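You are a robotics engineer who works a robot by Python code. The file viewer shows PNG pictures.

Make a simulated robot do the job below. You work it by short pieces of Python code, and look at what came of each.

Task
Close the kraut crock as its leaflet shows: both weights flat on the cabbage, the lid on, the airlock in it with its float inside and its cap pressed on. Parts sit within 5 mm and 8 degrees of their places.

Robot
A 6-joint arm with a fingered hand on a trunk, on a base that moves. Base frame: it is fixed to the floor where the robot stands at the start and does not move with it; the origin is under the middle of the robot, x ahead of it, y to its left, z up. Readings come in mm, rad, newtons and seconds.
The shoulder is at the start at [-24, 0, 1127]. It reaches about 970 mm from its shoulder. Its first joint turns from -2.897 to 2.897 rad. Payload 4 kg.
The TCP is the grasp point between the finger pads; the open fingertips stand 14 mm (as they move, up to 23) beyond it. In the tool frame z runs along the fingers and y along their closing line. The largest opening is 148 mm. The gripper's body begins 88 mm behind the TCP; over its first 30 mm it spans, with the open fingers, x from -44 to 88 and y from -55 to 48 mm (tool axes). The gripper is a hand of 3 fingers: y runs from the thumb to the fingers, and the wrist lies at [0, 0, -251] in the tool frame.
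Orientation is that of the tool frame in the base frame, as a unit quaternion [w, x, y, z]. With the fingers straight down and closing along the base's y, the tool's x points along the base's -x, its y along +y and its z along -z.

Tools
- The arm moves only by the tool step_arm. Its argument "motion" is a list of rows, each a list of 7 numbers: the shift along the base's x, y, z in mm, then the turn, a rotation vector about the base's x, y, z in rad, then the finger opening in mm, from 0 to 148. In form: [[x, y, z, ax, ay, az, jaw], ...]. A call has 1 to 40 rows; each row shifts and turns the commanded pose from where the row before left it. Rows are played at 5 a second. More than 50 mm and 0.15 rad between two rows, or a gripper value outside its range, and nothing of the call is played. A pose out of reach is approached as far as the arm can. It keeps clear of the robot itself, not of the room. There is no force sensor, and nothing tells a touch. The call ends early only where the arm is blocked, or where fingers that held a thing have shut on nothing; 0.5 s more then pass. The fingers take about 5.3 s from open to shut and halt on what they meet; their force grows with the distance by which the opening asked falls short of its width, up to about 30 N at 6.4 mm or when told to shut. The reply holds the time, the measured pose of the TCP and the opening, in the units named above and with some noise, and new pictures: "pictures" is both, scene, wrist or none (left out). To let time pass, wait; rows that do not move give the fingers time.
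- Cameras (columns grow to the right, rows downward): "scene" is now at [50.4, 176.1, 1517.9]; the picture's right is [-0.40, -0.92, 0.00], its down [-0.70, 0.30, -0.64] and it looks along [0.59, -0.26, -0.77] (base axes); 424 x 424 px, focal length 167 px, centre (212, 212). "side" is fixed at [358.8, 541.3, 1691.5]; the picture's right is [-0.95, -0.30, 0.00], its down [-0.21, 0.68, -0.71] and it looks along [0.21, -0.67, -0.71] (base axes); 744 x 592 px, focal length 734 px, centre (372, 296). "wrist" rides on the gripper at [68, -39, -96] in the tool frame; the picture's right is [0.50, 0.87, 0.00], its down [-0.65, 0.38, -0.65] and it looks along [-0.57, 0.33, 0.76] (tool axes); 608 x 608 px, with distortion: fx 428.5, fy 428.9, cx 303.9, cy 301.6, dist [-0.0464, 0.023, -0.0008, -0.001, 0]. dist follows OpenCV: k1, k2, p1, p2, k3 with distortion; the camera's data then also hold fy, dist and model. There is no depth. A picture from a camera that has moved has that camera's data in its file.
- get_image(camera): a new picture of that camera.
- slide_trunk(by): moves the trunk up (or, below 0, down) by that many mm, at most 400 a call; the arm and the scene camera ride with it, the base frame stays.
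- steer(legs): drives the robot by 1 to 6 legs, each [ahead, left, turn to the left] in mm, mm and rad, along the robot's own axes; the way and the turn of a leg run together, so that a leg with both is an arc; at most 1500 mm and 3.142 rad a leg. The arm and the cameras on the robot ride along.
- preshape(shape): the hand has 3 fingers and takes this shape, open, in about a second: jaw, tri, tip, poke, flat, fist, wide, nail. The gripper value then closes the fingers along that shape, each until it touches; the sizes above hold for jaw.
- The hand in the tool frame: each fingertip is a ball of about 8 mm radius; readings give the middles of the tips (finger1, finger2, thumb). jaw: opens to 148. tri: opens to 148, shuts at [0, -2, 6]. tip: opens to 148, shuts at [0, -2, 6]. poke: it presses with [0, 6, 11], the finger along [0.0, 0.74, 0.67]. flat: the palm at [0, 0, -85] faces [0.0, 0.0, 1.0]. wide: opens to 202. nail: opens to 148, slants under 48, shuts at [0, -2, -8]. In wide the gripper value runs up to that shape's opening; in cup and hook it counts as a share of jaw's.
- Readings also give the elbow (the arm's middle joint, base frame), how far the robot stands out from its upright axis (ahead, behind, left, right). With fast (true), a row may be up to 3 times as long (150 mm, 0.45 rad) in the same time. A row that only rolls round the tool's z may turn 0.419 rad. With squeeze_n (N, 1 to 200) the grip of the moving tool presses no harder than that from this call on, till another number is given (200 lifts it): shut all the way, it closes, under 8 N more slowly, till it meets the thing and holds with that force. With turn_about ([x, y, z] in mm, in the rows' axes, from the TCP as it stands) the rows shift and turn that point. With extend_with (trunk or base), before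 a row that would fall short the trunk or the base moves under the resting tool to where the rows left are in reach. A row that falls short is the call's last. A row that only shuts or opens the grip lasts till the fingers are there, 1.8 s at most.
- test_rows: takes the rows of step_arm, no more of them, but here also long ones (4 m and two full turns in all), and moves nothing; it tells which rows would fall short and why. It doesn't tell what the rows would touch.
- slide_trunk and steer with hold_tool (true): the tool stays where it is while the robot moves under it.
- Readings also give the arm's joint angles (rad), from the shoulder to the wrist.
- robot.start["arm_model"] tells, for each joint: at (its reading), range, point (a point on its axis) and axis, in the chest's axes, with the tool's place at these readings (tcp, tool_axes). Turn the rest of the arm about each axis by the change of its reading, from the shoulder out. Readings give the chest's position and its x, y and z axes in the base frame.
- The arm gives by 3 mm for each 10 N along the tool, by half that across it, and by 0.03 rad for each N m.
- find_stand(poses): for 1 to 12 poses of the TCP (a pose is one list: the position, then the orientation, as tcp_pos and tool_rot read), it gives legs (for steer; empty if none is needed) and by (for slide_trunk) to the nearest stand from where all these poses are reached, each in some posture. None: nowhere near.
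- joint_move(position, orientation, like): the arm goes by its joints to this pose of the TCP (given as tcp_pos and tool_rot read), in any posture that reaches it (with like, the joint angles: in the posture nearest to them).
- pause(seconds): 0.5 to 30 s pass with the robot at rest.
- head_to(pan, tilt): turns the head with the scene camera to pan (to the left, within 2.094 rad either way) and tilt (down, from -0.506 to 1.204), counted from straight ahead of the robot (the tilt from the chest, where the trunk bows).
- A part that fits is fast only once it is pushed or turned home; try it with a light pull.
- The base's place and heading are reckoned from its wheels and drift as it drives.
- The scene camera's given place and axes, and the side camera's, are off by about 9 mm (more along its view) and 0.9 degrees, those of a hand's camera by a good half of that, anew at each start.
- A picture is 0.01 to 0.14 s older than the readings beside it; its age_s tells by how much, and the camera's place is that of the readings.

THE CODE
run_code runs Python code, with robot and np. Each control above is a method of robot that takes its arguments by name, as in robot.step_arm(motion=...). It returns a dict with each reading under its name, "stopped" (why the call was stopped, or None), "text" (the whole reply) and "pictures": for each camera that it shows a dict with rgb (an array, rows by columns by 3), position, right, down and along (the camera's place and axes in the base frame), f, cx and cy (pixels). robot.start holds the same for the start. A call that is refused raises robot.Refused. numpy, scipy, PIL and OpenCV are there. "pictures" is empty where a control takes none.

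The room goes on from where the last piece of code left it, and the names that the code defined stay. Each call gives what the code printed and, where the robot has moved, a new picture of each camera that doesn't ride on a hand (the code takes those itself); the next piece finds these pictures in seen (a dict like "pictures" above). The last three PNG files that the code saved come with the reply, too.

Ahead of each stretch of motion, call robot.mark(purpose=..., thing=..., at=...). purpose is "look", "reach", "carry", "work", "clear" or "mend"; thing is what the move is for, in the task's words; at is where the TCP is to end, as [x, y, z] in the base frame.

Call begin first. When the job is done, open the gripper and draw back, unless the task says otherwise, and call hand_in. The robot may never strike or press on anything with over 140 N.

Request:
begin()

```text
The code runs in /workdir/runs/start0.
clock: 0.0
tcp_pos: [236.6, -342.2, 1164.2]
tool_rot: [0.0, -0.001, 1.0, 0.0]
width: 148.1
shape: jaw
fingertips: [[71.2, 41.1, 6.5], [-71.0, 40.9, 5.7], [-0.8, -81.9, 6.1]]
joint angles: [0.998, 0.068, 0.0, 1.759, 0.117, 1.243, -2.604]
elbow: [59.8, -52.0, 1490.4]
trunk travel left (down, up): [-276.0, 41.0]
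robot x, y, heading: [-2.8, -1.1, -0.003]
stands out: [319.0, 277.0, 356.0, 434.0]
chest position: [-53.3, 0.6, 1131.0]
chest axes: [[0.9914, 0.0, -0.1307], [0.0, 1.0, 0.0], [0.1307, 0.0, 0.9914]]
head pan, tilt: [-0.41, 0.873]
at 0 s; pictures: scene, side
```

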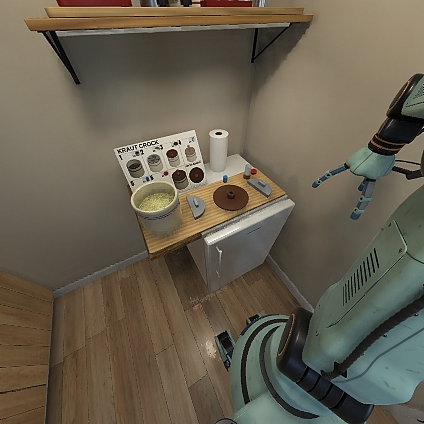

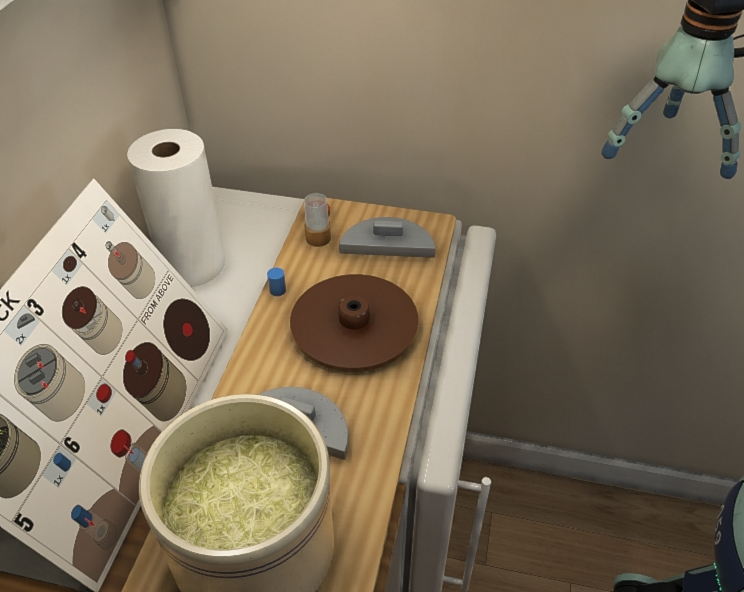

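```python
from PIL import Image
import cv2, json
print({k:v for k,v in robot.start.items() if k not in('pictures','text')})
P=robot.start['pictures']
for k,v in P.items():
    print(k,{a:b for a,b in v.items() if a!='rgb'})
def save(p,name,box=None,s=3):
    a=p['rgb'] if isinstance(p,dict) else p
    im=Image.fromarray(np.asarray(a).astype(np.uint8))
    if box: im=im.crop(box)
    im=im.resize((int(im.width*s),int(im.height*s)),Image.BICUBIC); im.save(name)
save(P['scene'],'a.png',(100,110,310,280),5)
save(P['side'],'b.png',(0,160,260,592),3)
w=robot.get_image(camera='wrist'); print(w['text']); print({a:b for a,b in w['pictures']['wrist'].items() if a!='rgb'})
save(w['pictures']['wrist'],'c.png',None,1.5)
```

```text
{'stopped': None, 'clock': 0.0, 'tcp_pos': [236.6, -342.2, 1164.2], 'tool_rot': [0.0, -0.001, 1.0, 0.0], 'width': 148.1, 'shape': 'jaw', 'fingertips': [[71.2, 41.1, 6.5], [-71.0, 40.9, 5.7], [-0.8, -81.9, 6.1]], 'joint angles': [0.998, 0.068, 0.0, 1.759, 0.117, 1.243, -2.604], 'elbow': [59.8, -52.0, 1490.4], 'trunk travel left (down, up)': [-276.0, 41.0], 'robot x, y, heading': [-2.8, -1.1, -0.003], 'stands out': [319.0, 277.0, 356.0, 434.0], 'chest position': [-53.3, 0.6, 1131.0], 'chest axes': [[0.9914, 0.0, -0.1307], [0.0, 1.0, 0.0], [0.1307, 0.0, 0.9914]], 'head pan, tilt': [-0.41, 0.873], 'arm_model': {'at': [0.99903, 0.06859, 0.0, 1.75999, 0.11694, 1.24337, -2.60386], 'range': [[-2.86234, 2.86234], [-1.46608, 2.05949], [0.0, 0.0], [0.03491, 2.56563], [-2.86234, 2.86234], [-2.00713, 2.00713], [-3.00197, 3.00197]], 'point': [[30.0, 0.0, -167.5], [30.0, 0.0, 0.0], [34.2, -6.5, 112.1], [64.4, -53.5, 370.9], [127.5, -151.6, 379.5], [250.5, -342.7, 319.5], [259.7, -342.7, 250.1]], 'axis': [[0.0, 0.0, -1.0], [0.841, 0.5411, 0.0], [0.0, 0.0, 0.0], [0.841, 0.5411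, 0.0], [0.5232, -0.8132, -0.255], [0.8513, 0.5123, 0.1129], [0.1315, 0.0, -0.9913]], 'slides': [False, False, False, False, False, False, False], 'tcp': [283.4, -342.7, 71.0], 'tool_axes': [[-0.9913, -0.0001, -0.1315], [-0.0001, 1.0, 0.0], [0.1315, 0.0, -0.9913]]}}
scene {'position': array([  50.4,  176.1, 1517.9]), 'right': array([-0.3983, -0.9173,  0.    ]), 'down': array([-0.7025,  0.305 , -0.643 ]), 'along': array([ 0.5898, -0.2561, -0.7659]), 'f': 167.1, 'cx': 212.0, 'cy': 212.0, 'age_s': 0.053}
wrist {'position': array([ 169.1, -381.3, 1260.3]), 'right': array([-4.989e-01,  8.667e-01, -3.000e-04]), 'down': array([0.6539, 0.3766, 0.6561]), 'along': array([ 0.5688,  0.3272, -0.7546]), 'f': 428.5, 'cx': 303.9, 'cy': 301.6, 'fy': 428.9, 'dist': array([-0.0464,  0.023 , -0.0008, -0.001 ,  0.    ]), 'model': 'radial', 'age_s': 0.045}
side {'position': array([ 358.8,  541.3, 1691.5]), 'right': array([-0.9532, -0.3025,  0.    ]), 'down': array([-0.2144,  0.6756, -0.7054]), 'along': array([ 0.2134, -0.6723, -0.7089]), 'f': 733.6, 'cx': 372.0, 'cy': 296.0, 'age_s': 0.05}
taken
{'position': array([ 169.1, -381.3, 1260.3]), 'right': array([-4.989e-01,  8.667e-01, -3.000e-04]), 'down': array([0.6539, 0.3766, 0.6561]), 'along': array([ 0.5688,  0.3272, -0.7546]), 'f': 428.5, 'cx': 303.9, 'cy': 301.6, 'fy': 428.9, 'dist': array([-0.0464,  0.023 , -0.0008, -0.001 ,  0.    ]), 'model': 'radial', 'age_s': 0.045}
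at 0 s; pictures: a.png, b.png, c.png
```

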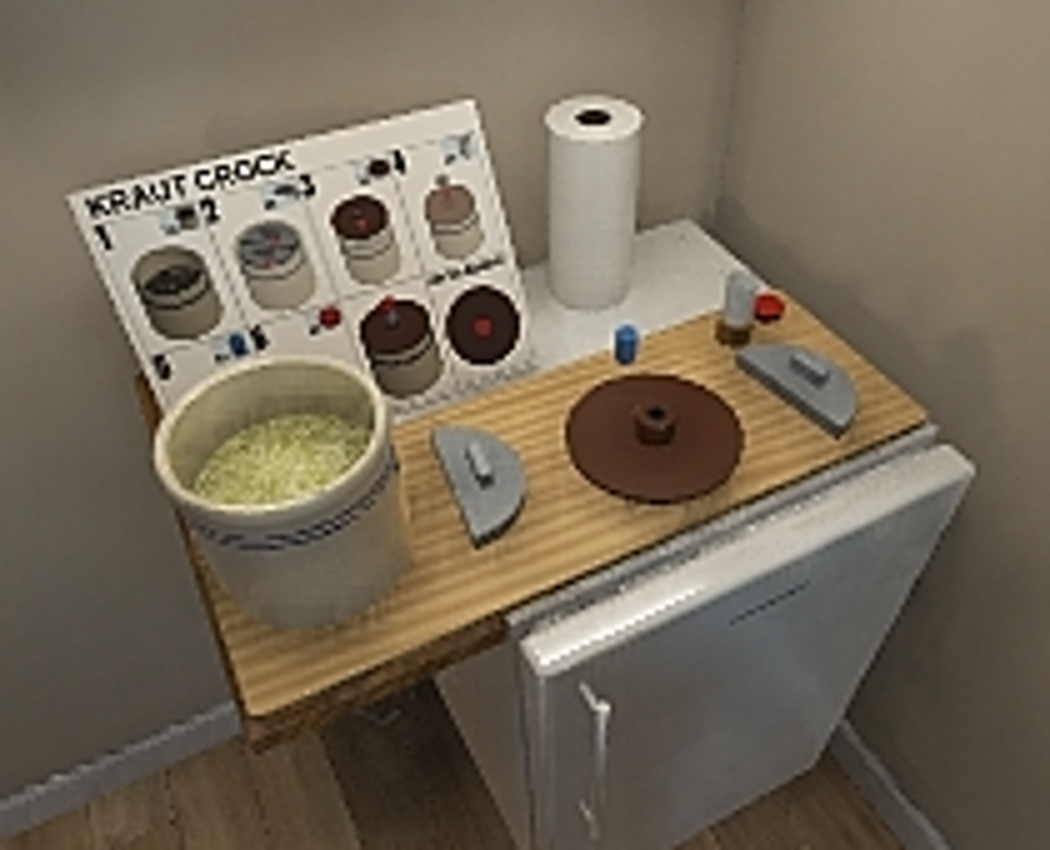

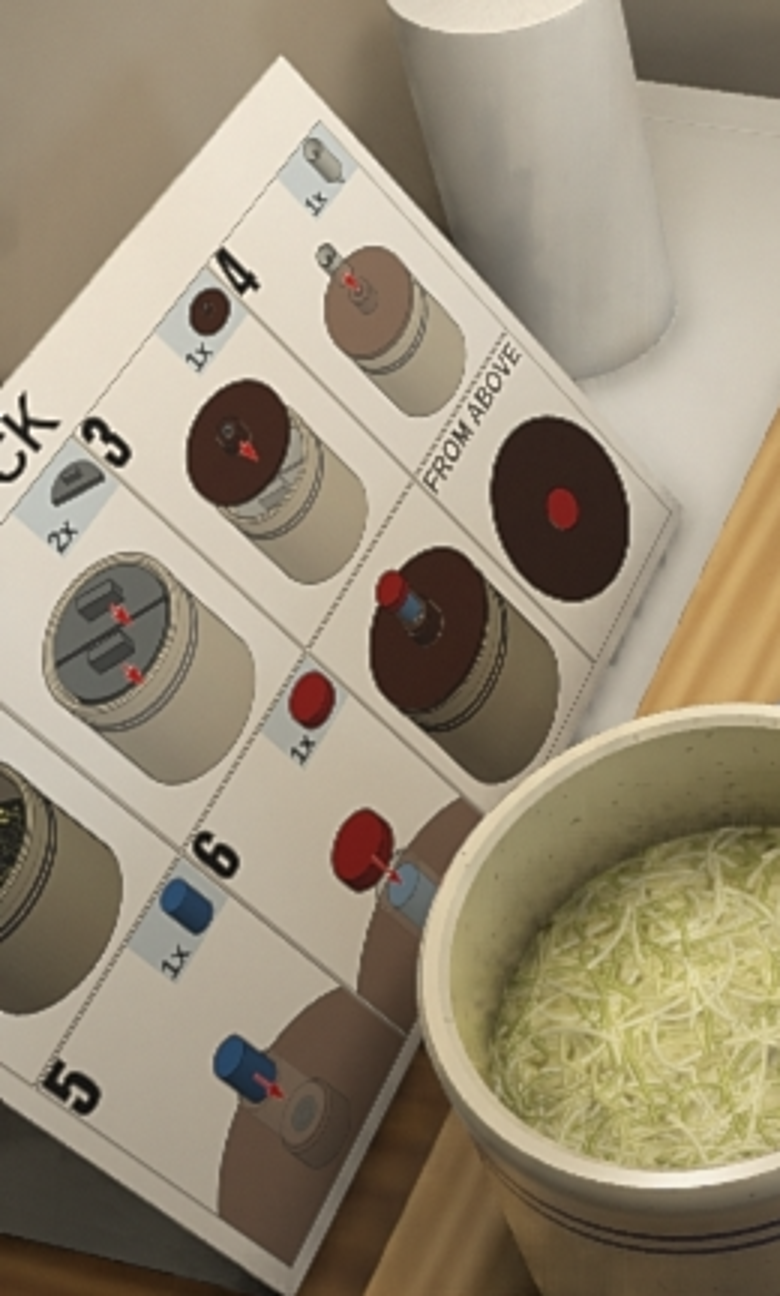

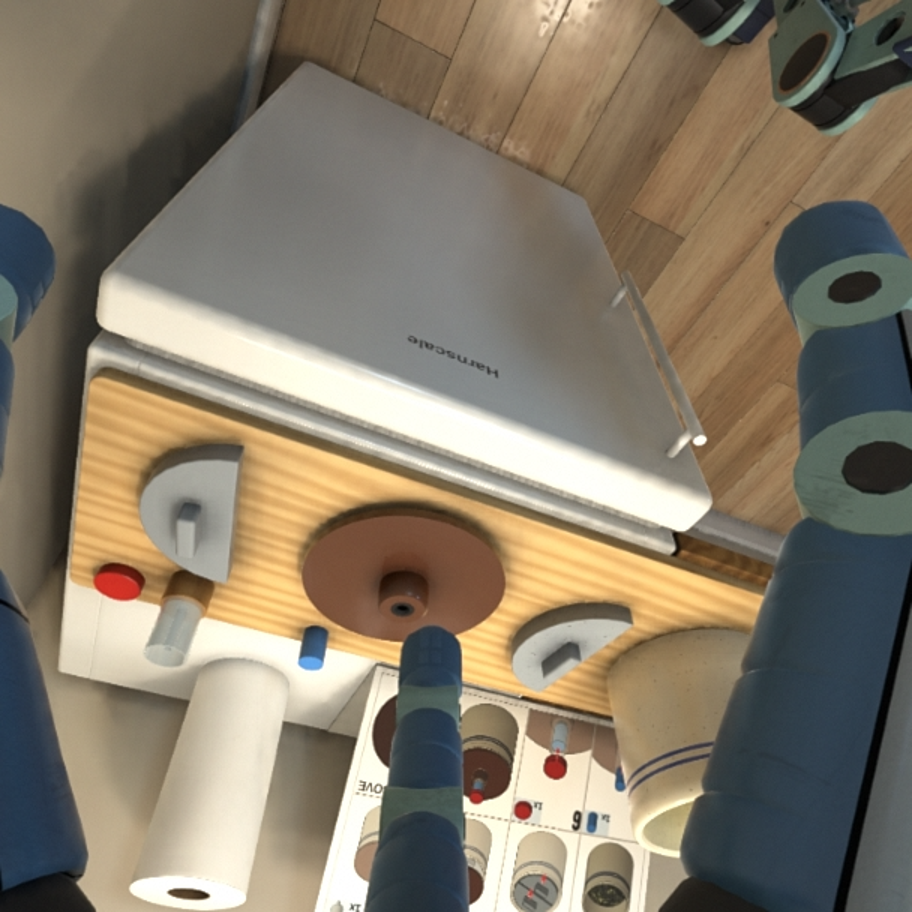

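```python
W0=w['pictures']['wrist']; S0=P['side']; C0=P['scene']
from PIL import ImageDraw
def crop(p,name,box,s,grid=10):
    a=p['rgb'] if isinstance(p,dict) else p
    im=Image.fromarray(np.asarray(a).astype(np.uint8)).crop(box)
    im=im.resize((int(im.width*s),int(im.height*s)),Image.BICUBIC)
    d=ImageDraw.Draw(im)
    if grid:
        for x in range((box[0]//grid+1)*grid,box[2],grid):
            X=(x+.5-box[0])*s; d.line([(X,0),(X,6)],fill=(255,0,255)); 
            if x%(2*grid)==0: d.text((X-8,7),str(x),fill=(255,0,255))
        for y in range((box[1]//grid+1)*grid,box[3],grid):
            Y=(y+.5-box[1])*s; d.line([(0,Y),(6,Y)],fill=(255,0,255)); 
            if y%(2*grid)==0:d.text((8,Y-5),str(y),fill=(255,0,255))
    im.save(name); return im
crop(S0,'a.png',(250,180,450,380),5)
crop(W0,'b.png',(40,280,240,460),5)
crop(W0,'c.png',(190,310,440,480),4)
```

```text
at 0 s; pictures: a.png, b.png, c.png
```

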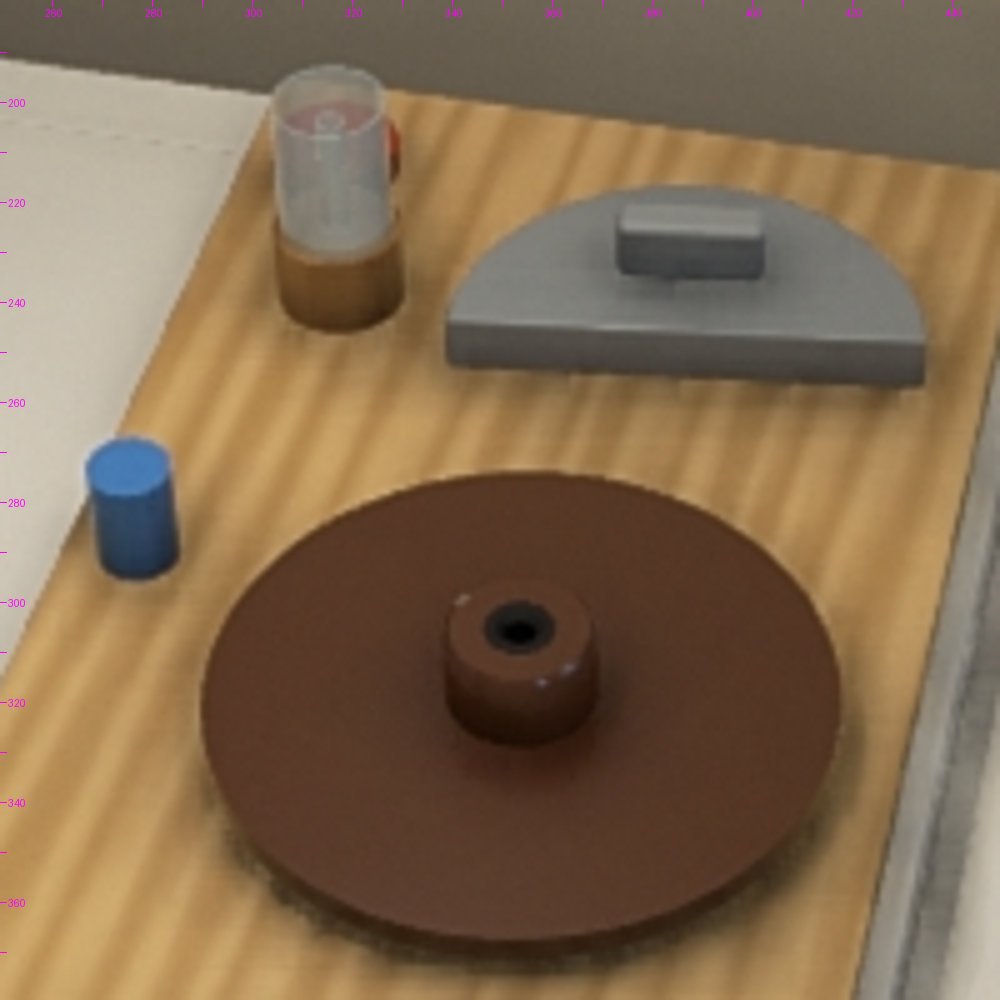

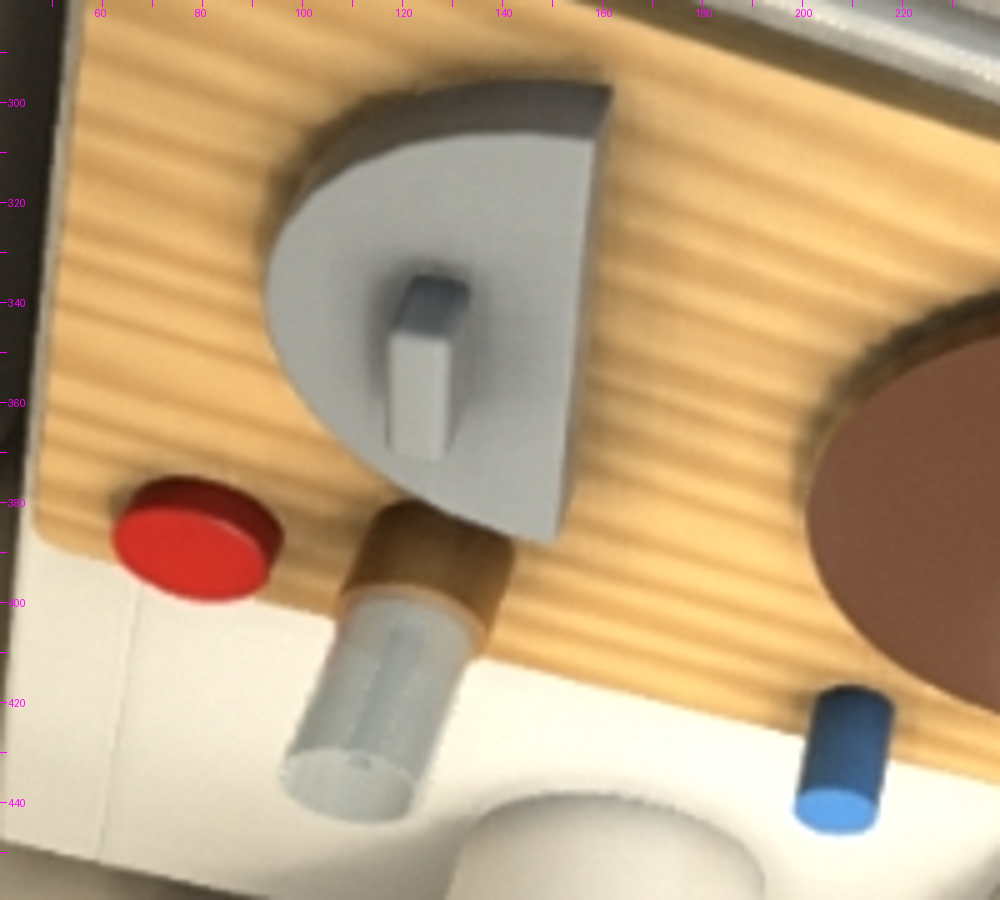

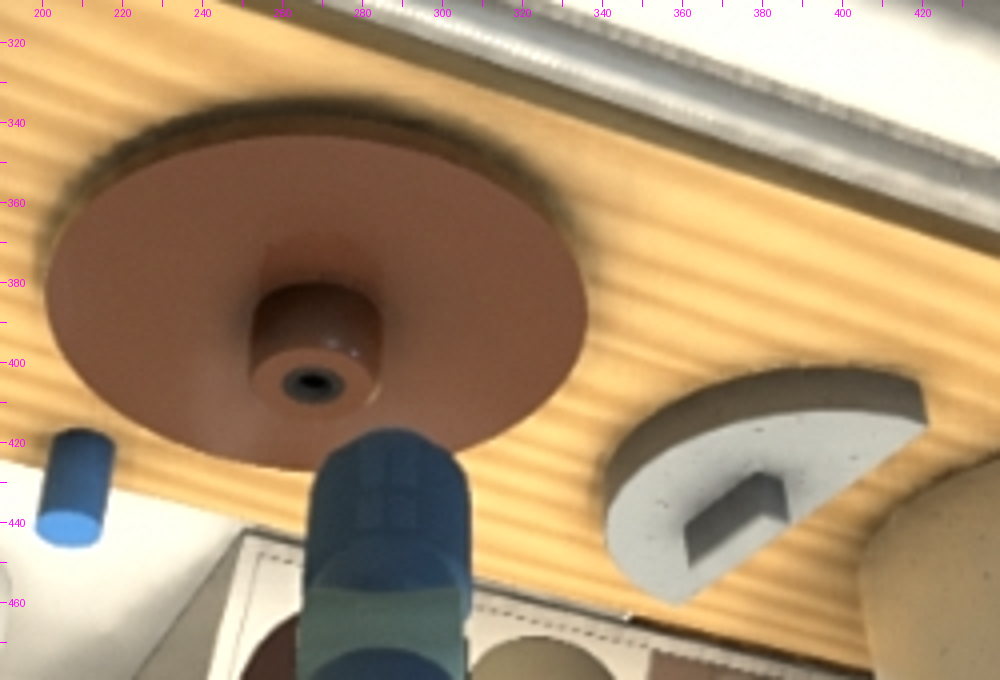

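```python
from scipy.spatial.transform import Rotation as Rot
from scipy.optimize import least_squares
np.set_printoptions(precision=2,suppress=True,linewidth=150)
def camR(c):
    M=np.array([c['right'],c['down'],c['along']],float).T
    u,s,vt=np.linalg.svd(M); return u@vt
def K(c): return np.array([[c['f'],0,c['cx']],[0,c.get('fy',c['f']),c['cy']],[0,0,1.]])
def ray(c,uv):
    uv=np.array(uv,float).reshape(-1,1,2)
    n=cv2.undistortPoints(uv,K(c),np.array(c.get('dist',np.zeros(5)),float)).reshape(-1,2)
    d=np.c_[n,np.ones(len(n))]@camR(c).T
    d/=np.linalg.norm(d,axis=1)[:,None]
    return d[0] if len(d)==1 else d
def proj(c,X):
    X=np.array(X,float); one=X.ndim==1
    Y=(X.reshape(-1,3)-c['position'])@camR(c)
    x=Y[:,0]/Y[:,2]; y=Y[:,1]/Y[:,2]
    k1,k2,p1,p2,k3=c.get('dist',np.zeros(5))
    r2=x*x+y*y; g=1+k1*r2+k2*r2*r2+k3*r2**3
    xd=x*g+2*p1*x*y+p2*(r2+2*x*x); yd=y*g+p1*(r2+2*y*y)+2*p2*x*y
    o=np.c_[c['f']*xd+c['cx'],c.get('fy',c['f'])*yd+c['cy']]
    return o[0] if one else o
def tri(*obs):
    A=np.zeros((3,3));b=np.zeros(3)
    for c,uv in obs:
        d=ray(c,uv);M=np.eye(3)-np.outer(d,d);A+=M;b+=M@c['position']
    X=np.linalg.solve(A,b)
    e=[np.linalg.norm(np.cross(X-c['position'],ray(c,uv))) for c,uv in obs]
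    return X,np.array(e)
def onz(c,uv,z):
    d=ray(c,uv); 
    if d.ndim==1: return c['position']+d*(z-c['position'][2])/d[2]
    return c['position']+d*((z-c['position'][2])/d[:,2])[:,None]
def z_(box,s,x,y): return (box[0]+x/s-.5,box[1]+y/s-.5)
sa=lambda x,y:z_((250,180),5,x,y); wb=lambda x,y:z_((40,280),5,x,y); wc=lambda x,y:z_((190,310),4,x,y); ca=lambda x,y:z_((100,110),5,x,y)
F={'lidhole':(sa(519,627),wc(313,384),ca(655,413)),
'floattop':(sa(129,466),wb(836,811),ca(626,331)),
'airtop':(sa(329,99),wb(348,785),ca(739,279)),
'w2c_near':(sa(925,341),wb(596,141),ca(840,428)),
'w2c_far':(sa(446,319),wb(554,543),ca(736,352)),
'w2handle':(sa(692,219),wb(419,396),ca(811,364)),
}
for k,(a,b,c) in F.items():
    print(k,*tri((S0,a),(W0,b)),*tri((S0,a),(W0,b),(C0,c)))
crop(S0,'a.png',(130,370,370,592),4)
crop(W0,'b.png',(200,420,480,608),4)
```

```text
lidhole [ 617.94 -177.47  909.59] [3.37 3.37] [ 616.4  -177.17  906.66] [0.44 6.47 6.04]
floattop [ 758.75 -213.06  903.3 ] [3.14 3.14] [ 757.84 -212.92  901.25] [1.15 5.24 4.16]
airtop [ 741.25 -352.59  948.03] [2.15 2.15] [ 741.17 -351.71  945.77] [0.79 4.34 4.42]
w2c_near [ 538.2  -361.4   889.07] [2.77 2.77] [ 535.87 -361.86  885.9 ] [0.85 6.43 7.08]
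w2c_far [ 693.43 -325.71  887.74] [2.87 2.87] [ 691.69 -325.93  884.91] [0.76 5.98 6.13]
w2handle [ 622.75 -375.    909.31] [2.56 2.56] [ 620.09 -375.71  906.3 ] [1.72 6.31 7.43]
at 0 s; pictures: a.png, b.png
```

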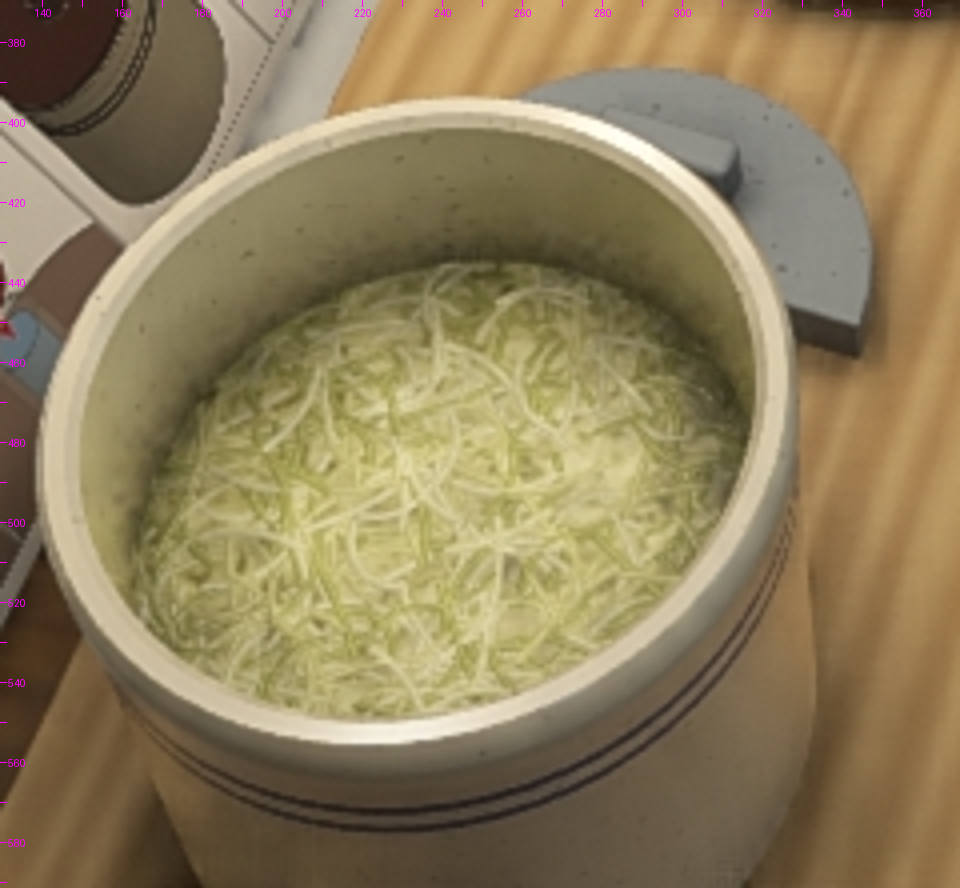

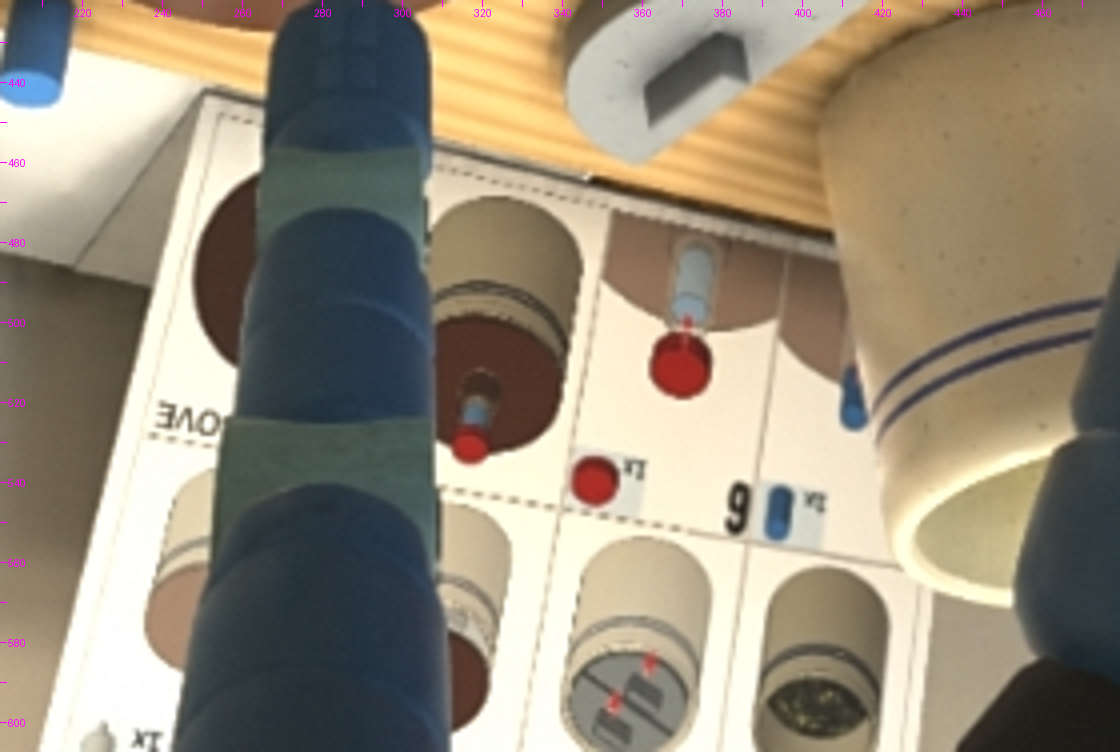

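```python
def avg(cam,n=8):
    L=[robot.get_image(camera=cam)['pictures'][cam] for i in range(n)]
    o=dict(L[0]); o['rgb']=np.mean([l['rgb'].astype(float) for l in L],0).round().astype(np.uint8)
    for k in('position','right','down','along'): o[k]=np.mean([l[k] for l in L],0)
    o['sd']=np.std([l['position'] for l in L],0)
    return o
C0=avg('scene');S0=avg('side');W0=avg('wrist')
print(C0['position'],C0['sd'],W0['position'],W0['sd'])
r=robot.get_image(camera='wrist'); print({k:v for k,v in r.items() if k!='pictures'})
crop(C0,'a.png',(120,160,220,260),10)
crop(C0,'b.png',(200,140,300,240),10)
```

```text
[  50.4  176.1 1517.9] [0. 0. 0.] [ 169.1 -381.3 1260.3] [0. 0. 0.]
{'stopped': None, 'text': 'taken', 'taken': ''}
at 0 s; pictures: a.png, b.png
```

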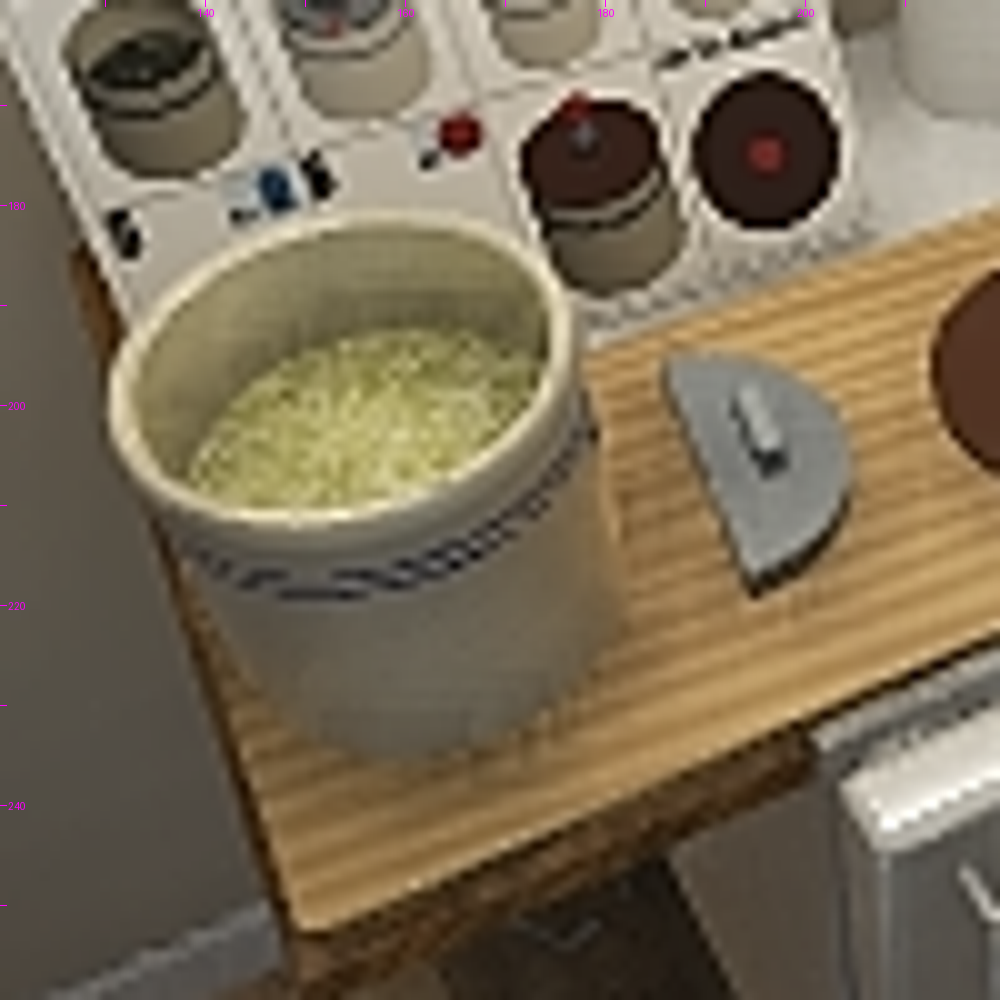

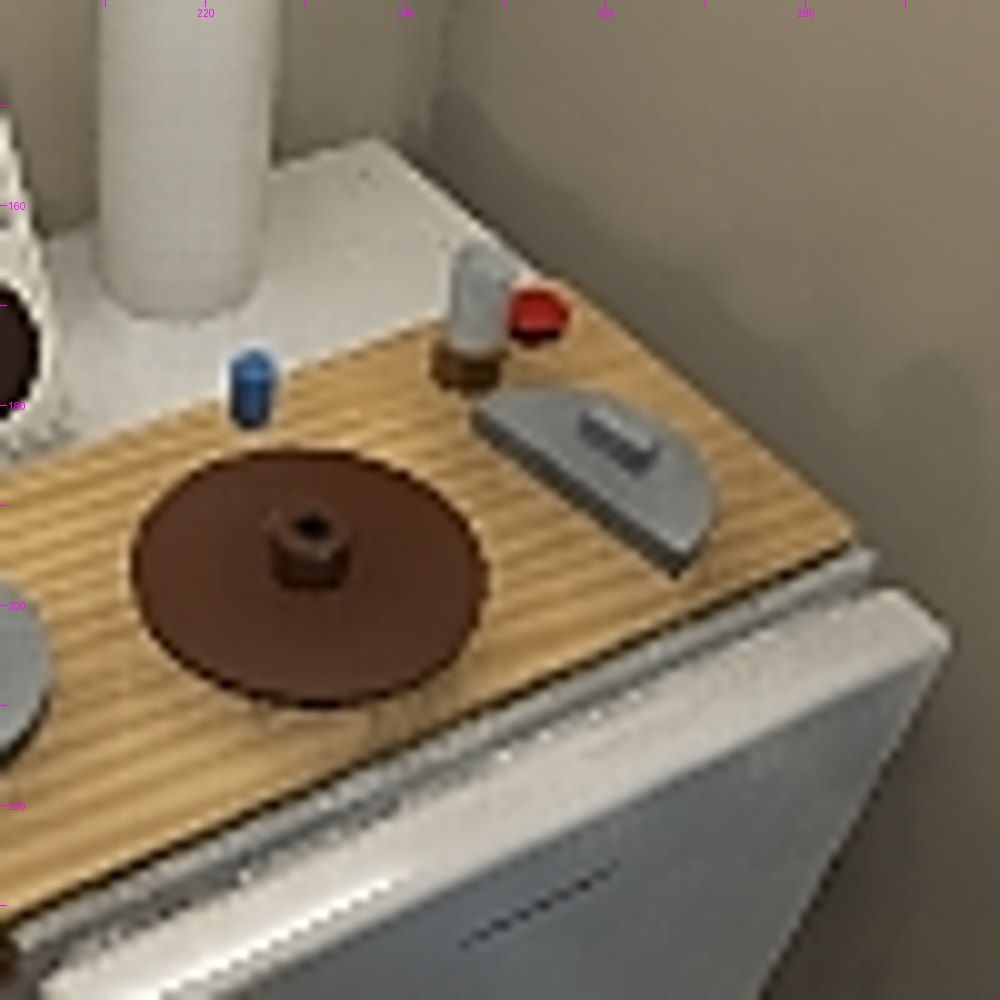

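```python
sk=lambda x,y:z_((130,370),4,x,y); ck=lambda x,y:z_((120,160),10,x,y); cm=lambda x,y:z_((200,140),10,x,y)
rimS=[sk(*p) for p in [(80,470),(110,345),(200,232),(330,153),(480,128),(600,152),(700,230),(755,370),(735,500),(660,605),(520,693),(380,716),(240,688),(130,605)]]
rimC=[ck(*p) for p in [(133,405),(190,312),(290,252),(410,231),(500,253),(552,330),(520,415),(430,482),(300,511),(190,487)]]
def fitc(obs,x0):
    def f(p): return np.concatenate([np.linalg.norm(onz(c,uv,p[2])[:,:2]-p[:2],axis=1)-p[3] for c,uv in obs])
    r=least_squares(f,x0); return r.x,np.std(r.fun)
def fitcz(c,uv,z):
    Q=onz(c,uv,z)[:,:2]; r=least_squares(lambda p:np.linalg.norm(Q-p[:2],axis=1)-p[2],[*Q.mean(0),10]); return r.x,np.std(r.fun)
print(fitc([(S0,rimS),(C0,rimC)],[620,150,1050,90]))
cabS=[sk(*p) for p in [(135,550),(160,455),(230,365),(340,290),(480,262),(600,282),(700,345),(745,410)]]
for z in (960,980,1000,1020): print(z,fitcz(S0,cabS,z))
print('w1 near corner',tri((S0,sk(861,325)),(W0,wc(928,423))))
print('w1 near corner bottom',tri((S0,sk(858,358)),(W0,wc(920,379))))
print(onz(W0,wc(928,423),888),onz(W0,wc(677,606),888))
print('handle',onz(W0,[wc(689,568),wc(768,513),wc(790,525)],908))
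print('cap',onz(W0,wb(190,553),880), tri((W0,wb(190,553)),(C0,cm(540,307))))
print('towel',tri((S0,(166,149)),(C0,ca(593,117)),(W0,(125,596))))
print('leaflet top right',tri((S0,(93.7,178.5)),(C0,ca(473,98))), 'bottom right',tri((S0,(226,330)),(W0,wc(244,531))))
for uv in [(24,19),(313,15),(78,83),(253,62)]: print([onz(C0,uv,z) for z in (1450,1500,1550,1600)], ray(C0,uv))
print('wall floor', onz(C0,[(54,297),(146,258),(268,262),(310,312)],0))
```

```text
(array([ 617.92,  193.39, 1019.04,   86.23]), np.float64(3.312410703654146))
960 (array([618.91, 193.86,  86.48]), np.float64(0.47245181303519357))
980 (array([611.8 , 203.35,  84.12]), np.float64(0.45953447023178945))
1000 (array([604.69, 212.85,  81.75]), np.float64(0.4466171274283397))
1020 (array([597.58, 222.35,  79.39]), np.float64(0.4336997846249375))
w1 near corner (array([554.86,  50.47, 884.99]), array([5.02, 5.02]))
w1 near corner bottom (array([555.52,  51.27, 865.11]), array([4.04, 4.04]))
[558.07  47.56 888.  ] [717.34  43.19 888.  ]
handle [[660.98   7.38 908.  ]
 [613.16  10.32 908.  ]
 [615.87  22.86 908.  ]]
cap [ 768.08 -416.59  880.  ] (array([ 754.12, -414.74,  884.3 ]), array([4.01, 4.01]))
towel (array([ 927.43, -243.57, 1076.17]), array([0.74, 3.84, 4.47]))
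leaflet top right (array([ 954.97, -109.65, 1107.09]), array([1.39, 1.39])) bottom right (array([ 807.73, -120.38,  850.95]), array([3.45, 3.45]))
[array([5457.07, 1414.56, 1450.  ]), array([1475.72,  502.59, 1500.  ]), array([-2505.62,  -409.39,  1550.  ]), array([-6486.97, -1321.36,  1600.  ])] [ 0.97  0.22 -0.01]
[array([10280.32, -9991.58,  1450.  ]), array([ 2747.24, -2504.33,  1500.  ]), array([-4785.84,  4982.91,  1550.  ]), array([-12318.92,  12470.16,   1600.  ])] [ 0.71 -0.7  -0.  ]
[array([ 416.12,  237.58, 1450.  ]), array([ 146.81,  192.31, 1500.  ]), array([-122.49,  147.04, 1550.  ]), array([-391.8 ,  101.77, 1600.  ])] [ 0.97  0.16 -0.18]
[array([ 454.44,  -95.6 , 1450.  ]), array([ 156.91,  104.47, 1500.  ]), array([-140.61,  304.55, 1550.  ]), array([-438.13,  504.62, 1600.  ])] [ 0.82 -0.55 -0.14]
wall floor [[ 896.22 1240.44    0.  ]
 [ 941.8   482.24    0.  ]
 [ 440.25 -571.92    0.  ]
 [ -34.28 -630.58    0.  ]]
at 0 s; pictures: none, as the robot has not moved
```

```python
def Rdown(yaw): return Rot.from_euler('z',yaw,degrees=True)*Rot.from_quat([0,1,0,0])
def q_(R): x,y,z,w=R.as_quat(); return [float(w),float(x),float(y),float(z)]
def R_(q): return Rot.from_quat([q[1],q[2],q[3],q[0]])
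poses=[[*p,*q_(Rdown(0))] for p in [(760,-415,880),(741,-352,1000),(758,-213,890),(618,193,1170),(618,230,990),(620,-375,900)]]
print(robot.find_stand(poses=poses)['text'])
print('door bottom',onz(W0,[(306/1.5,62/1.5),(585/1.5,198/1.5)],30))
print('door top corners',tri((W0,(101/1.5,300/1.5)),(S0,(492,229))),tri((W0,(706/1.5,505/1.5)),(S0,(450,487))))
print('handle top',tri((W0,(700/1.5,440/1.5)),(S0,(486,482))))
for z in (0,50,100,150):print(z,onz(W0,[(710/1.5,45/1.5),(665/1.5,3/1.5),(835/1.5,133/1.5)],z),onz(S0,(614,583),z),onz(C0,[(215,337),(227,331),(224,364)],z))
crop(C0,'a.png',(180,280,340,424),6)
crop(S0,'b.png',(560,440,744,592),5)
crop(W0,'c.png',(408,0,608,150),5)
```

```text
legs: None
by: None
door bottom [[ 470.97 -497.27   30.  ]
 [ 419.76   45.88   30.  ]]
door top corners (array([ 465.33, -485.44,  855.93]), array([9.11, 9.11])) (array([417.68,  35.73, 842.34]), array([5.78, 5.78]))
handle top (array([375.07,  -2.33, 814.88]), array([5.87, 5.87]))
0 [[110.95  83.11   0.  ]
 [104.56 -23.15   0.  ]
 [ 96.09 382.66   0.  ]] [  41.17 -330.87    0.  ] [[119.95 122.06   0.  ]
 [117.07  25.75   0.  ]
 [-37.06 126.08   0.  ]]
50 [[113.26  64.68  50.  ]
 [107.12 -37.36  50.  ]
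 [ 98.99 352.35  50.  ]] [  50.56 -305.09   50.  ] [[117.66 123.84  50.  ]
 [114.87  30.7   50.  ]
 [-34.18 127.73  50.  ]]
100 [[115.56  46.26 100.  ]
 [109.68 -51.57 100.  ]
 [101.89 322.04 100.  ]] [  59.95 -279.31  100.  ] [[115.36 125.62 100.  ]
 [112.68  35.66 100.  ]
 [-31.3  129.38 100.  ]]
150 [[117.87  27.83 150.  ]
 [112.24 -65.78 150.  ]
 [104.78 291.73 150.  ]] [  69.34 -253.53  150.  ] [[113.07 127.4  150.  ]
 [110.48  40.61 150.  ]
 [-28.42 131.02 150.  ]]
at 0 s; pictures: scene, side, a.png, b.png, c.png
```

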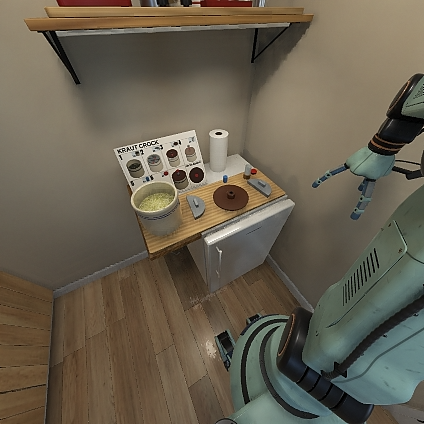

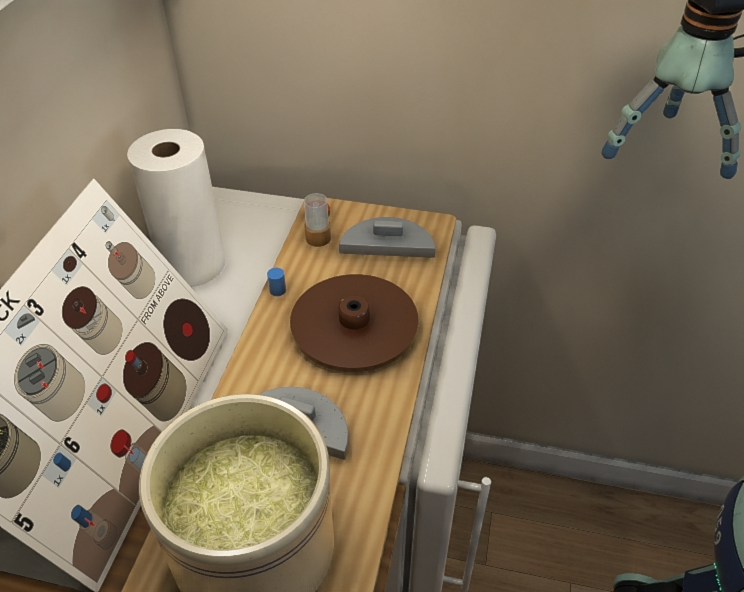

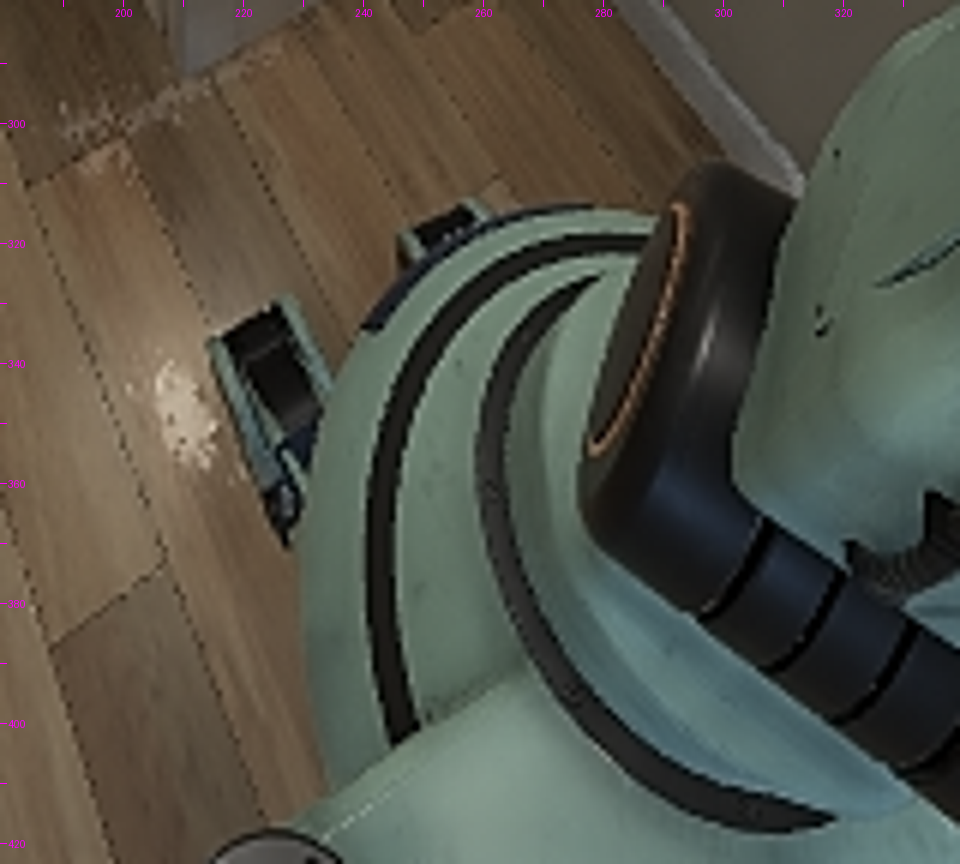

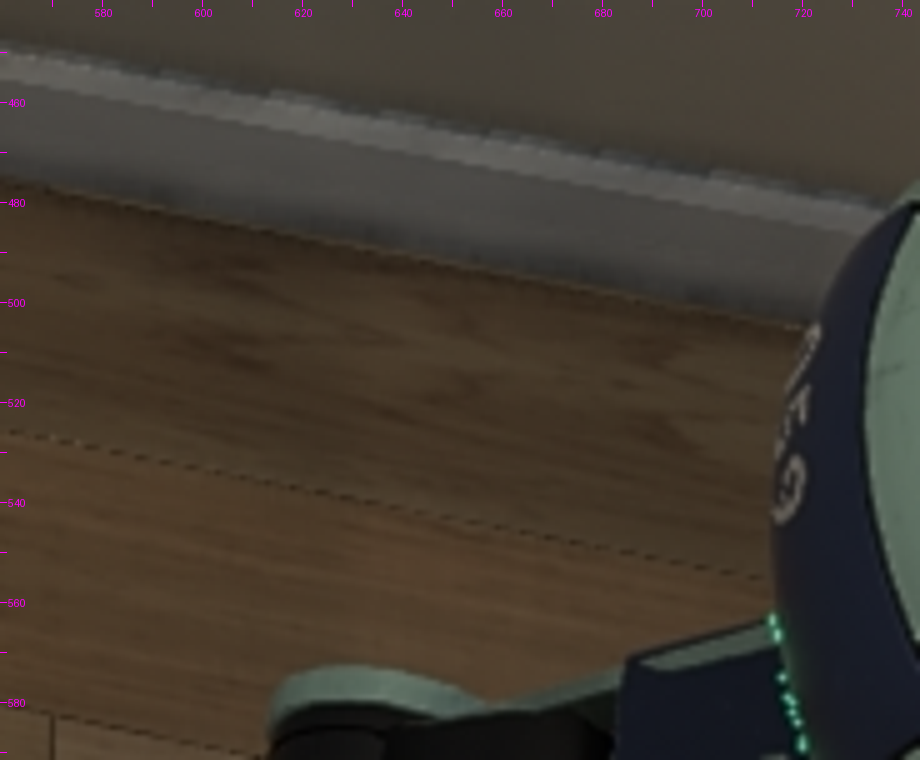

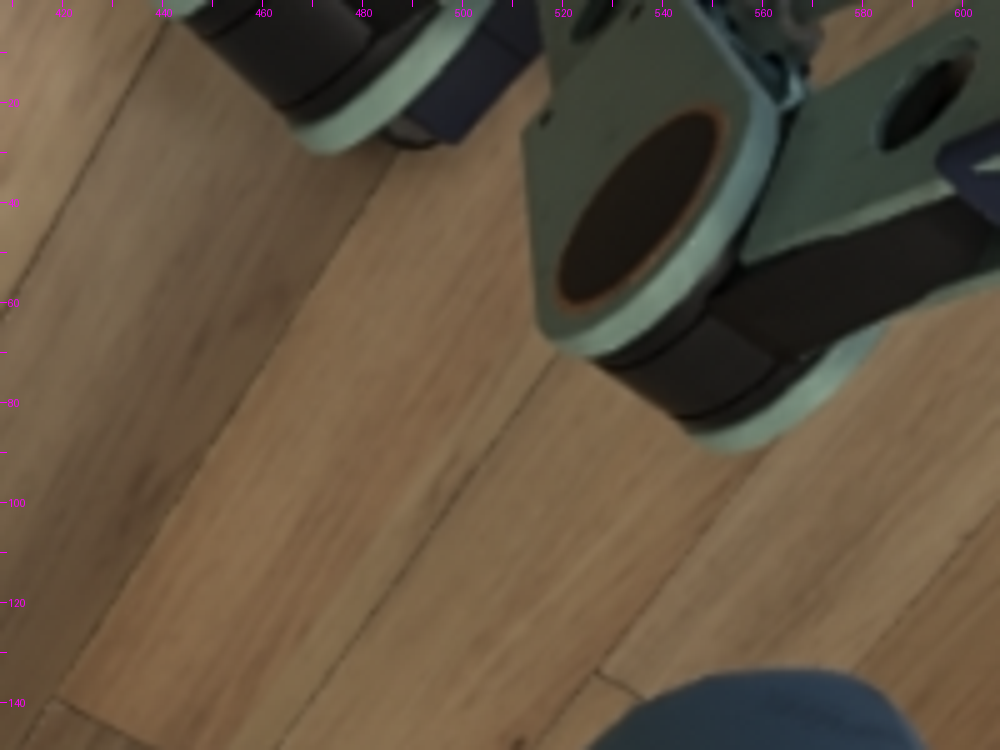

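```python
AM=robot.start['arm_model']
at=np.array(AM['at']);rng=np.array(AM['range']);pts=np.array(AM['point']);axs=np.array(AM['axis'])
def fk(q,full=False):
    R=np.eye(3);t=np.zeros(3);J=[]
    for i in range(7):
        J.append(R@pts[i]+t)
        if i==2: continue
        a=axs[i]/np.linalg.norm(axs[i]);Ri=Rot.from_rotvec(a*(q[i]-at[i])).as_matrix()
        t=t+R@(pts[i]-Ri@pts[i]);R=R@Ri
    p=R@np.array(AM['tcp'])+t;M=R@np.array(AM['tool_axes']).T
    return (p,M,J) if full else (p,M)
idx=[0,1,3,4,5,6]
def ik(p,R,chest,cax,q0):
    pl=cax@(np.array(p)-chest);Rl=cax@R.as_matrix()
    def f(x):
        q=np.zeros(7);q[idx]=x;a,M=fk(q)
        return np.r_[a-pl,300*Rot.from_matrix(M@Rl.T).as_rotvec()]
    r=least_squares(f,np.array(q0)[idx]);q=np.zeros(7);q[idx]=r.x
    return q,np.linalg.norm(r.fun)
ch0=np.array(robot.start['chest position']);cax0=np.array(robot.start['chest axes'])
d=ray(S0,(714,530));print([S0['position']+d*(y-S0['position'][1])/d[1] for y in (-50,0,50)])
for uv in [(241,333),(258,317),(232,350)]: print([onz(C0,uv,z) for z in (700,800,900)])
T={'cap':(760,-415,880),'capup':(760,-415,1020),'air':(741,-352,1020),'fl':(758,-213,890),'top':(618,193,1180),'in':(618,230,990),'w2':(620,-375,900),'w1':(637,13,900),'lid':(617,-177,900)}
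for b in [(170,-130),(190,-130),(200,-150)]:
    print(b)
    for k,p in T.items():
        q,e=ik(p,Rdown(0),ch0+[*b,0],cax0,at);print('  ',k,q,round(e,1))
for yaw in (-90,-45,45,90,180):
    print(yaw,robot.find_stand(poses=[[*p,*q_(Rdown(yaw))] for p in T.values()])['text'])
```

```text
[array([ 62.71, -50.  , 767.86]), array([ 87.75,   0.  , 845.96]), array([112.78,  50.  , 924.06])]
[array([ 58.35,  46.98, 700.  ]), array([ 57.38,  62.76, 800.  ]), array([ 56.41,  78.55, 900.  ])]
[array([ 77.47, -45.48, 700.  ]), array([ 74.16, -18.39, 800.  ]), array([ 70.85,   8.7 , 900.  ])]
[array([ 26.41, 104.22, 700.  ]), array([ 29.34, 113.01, 800.  ]), array([ 32.27, 121.79, 900.  ])]
(170, -130)
   cap [ 0.44  1.    0.    0.94  0.06  1.09 -2.04] 0.0
   capup [ 0.45  0.85  0.    0.81  0.06  1.36 -2.03] 0.0
   air [ 0.37  0.69  0.    1.12  0.05  1.21 -1.96] 0.0
   fl [ 0.14  0.79  0.    1.31  0.02  0.91 -1.72] 0.0
   top [-0.65  0.43  0.    1.14 -0.08  1.47 -0.92] 0.0
   in [-0.67  0.62  0.    1.38 -0.09  1.04 -0.86] 0.0
   w2 [ 0.48  0.6   0.    1.69  0.09  0.73 -2.12] 0.0
   w1 [-0.29  0.55  0.    1.79 -0.06  0.68 -1.24] 0.0
   lid [ 0.1   0.48  0.    1.93  0.02  0.61 -1.69] 0.0
(190, -130)
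   cap [ 0.45  0.94  0.    1.07  0.07  1.02 -2.05] 0.0
   capup [ 0.46  0.78  0.    0.96  0.06  1.29 -2.05] 0.0
   air [ 0.38  0.63  0.    1.23  0.05  1.16 -1.97] 0.0
   fl [ 0.14  0.74  0.    1.41  0.02  0.86 -1.73] 0.0
   top [-0.67  0.38  0.    1.23 -0.08  1.43 -0.9 ] 0.0
   in [-0.69  0.58  0.    1.46 -0.1   1.01 -0.83] 0.0
   w2 [ 0.5   0.57  0.    1.77  0.1   0.69 -2.15] 0.0
   w1 [-0.3   0.51  0.    1.86 -0.06  0.64 -1.22] 0.0
   lid [ 0.11  0.44  0.    2.    0.03  0.57 -1.7 ] 0.0
(200, -150)
   cap [ 0.43  0.88  0.    1.18  0.07  0.96 -2.04] 0.0
   capup [ 0.44  0.71  0.    1.08  0.06  1.23 -2.03] 0.0
   air [ 0.36  0.58  0.    1.31  0.05  1.12 -1.95] 0.0
   fl [ 0.11  0.71  0.    1.47  0.02  0.83 -1.69] 0.0
   top [-0.71  0.39  0.    1.21 -0.09  1.44 -0.85] 0.0
   in [-0.73  0.59  0.    1.43 -0.1   1.02 -0.79] 0.0
   w2 [ 0.48  0.53  0.    1.84  0.1   0.66 -2.12] 0.0
   w1 [-0.34  0.51  0.    1.87 -0.07  0.64 -1.17] 0.0
   lid [ 0.06  0.42  0.    2.04  0.02  0.55 -1.65] 0.0
-90 legs: None
by: None
-45 legs: None
by: None
45 legs: None
by: None
90 legs: None
by: None
180 legs: None
by: None
at 0 s; pictures: scene, side
```

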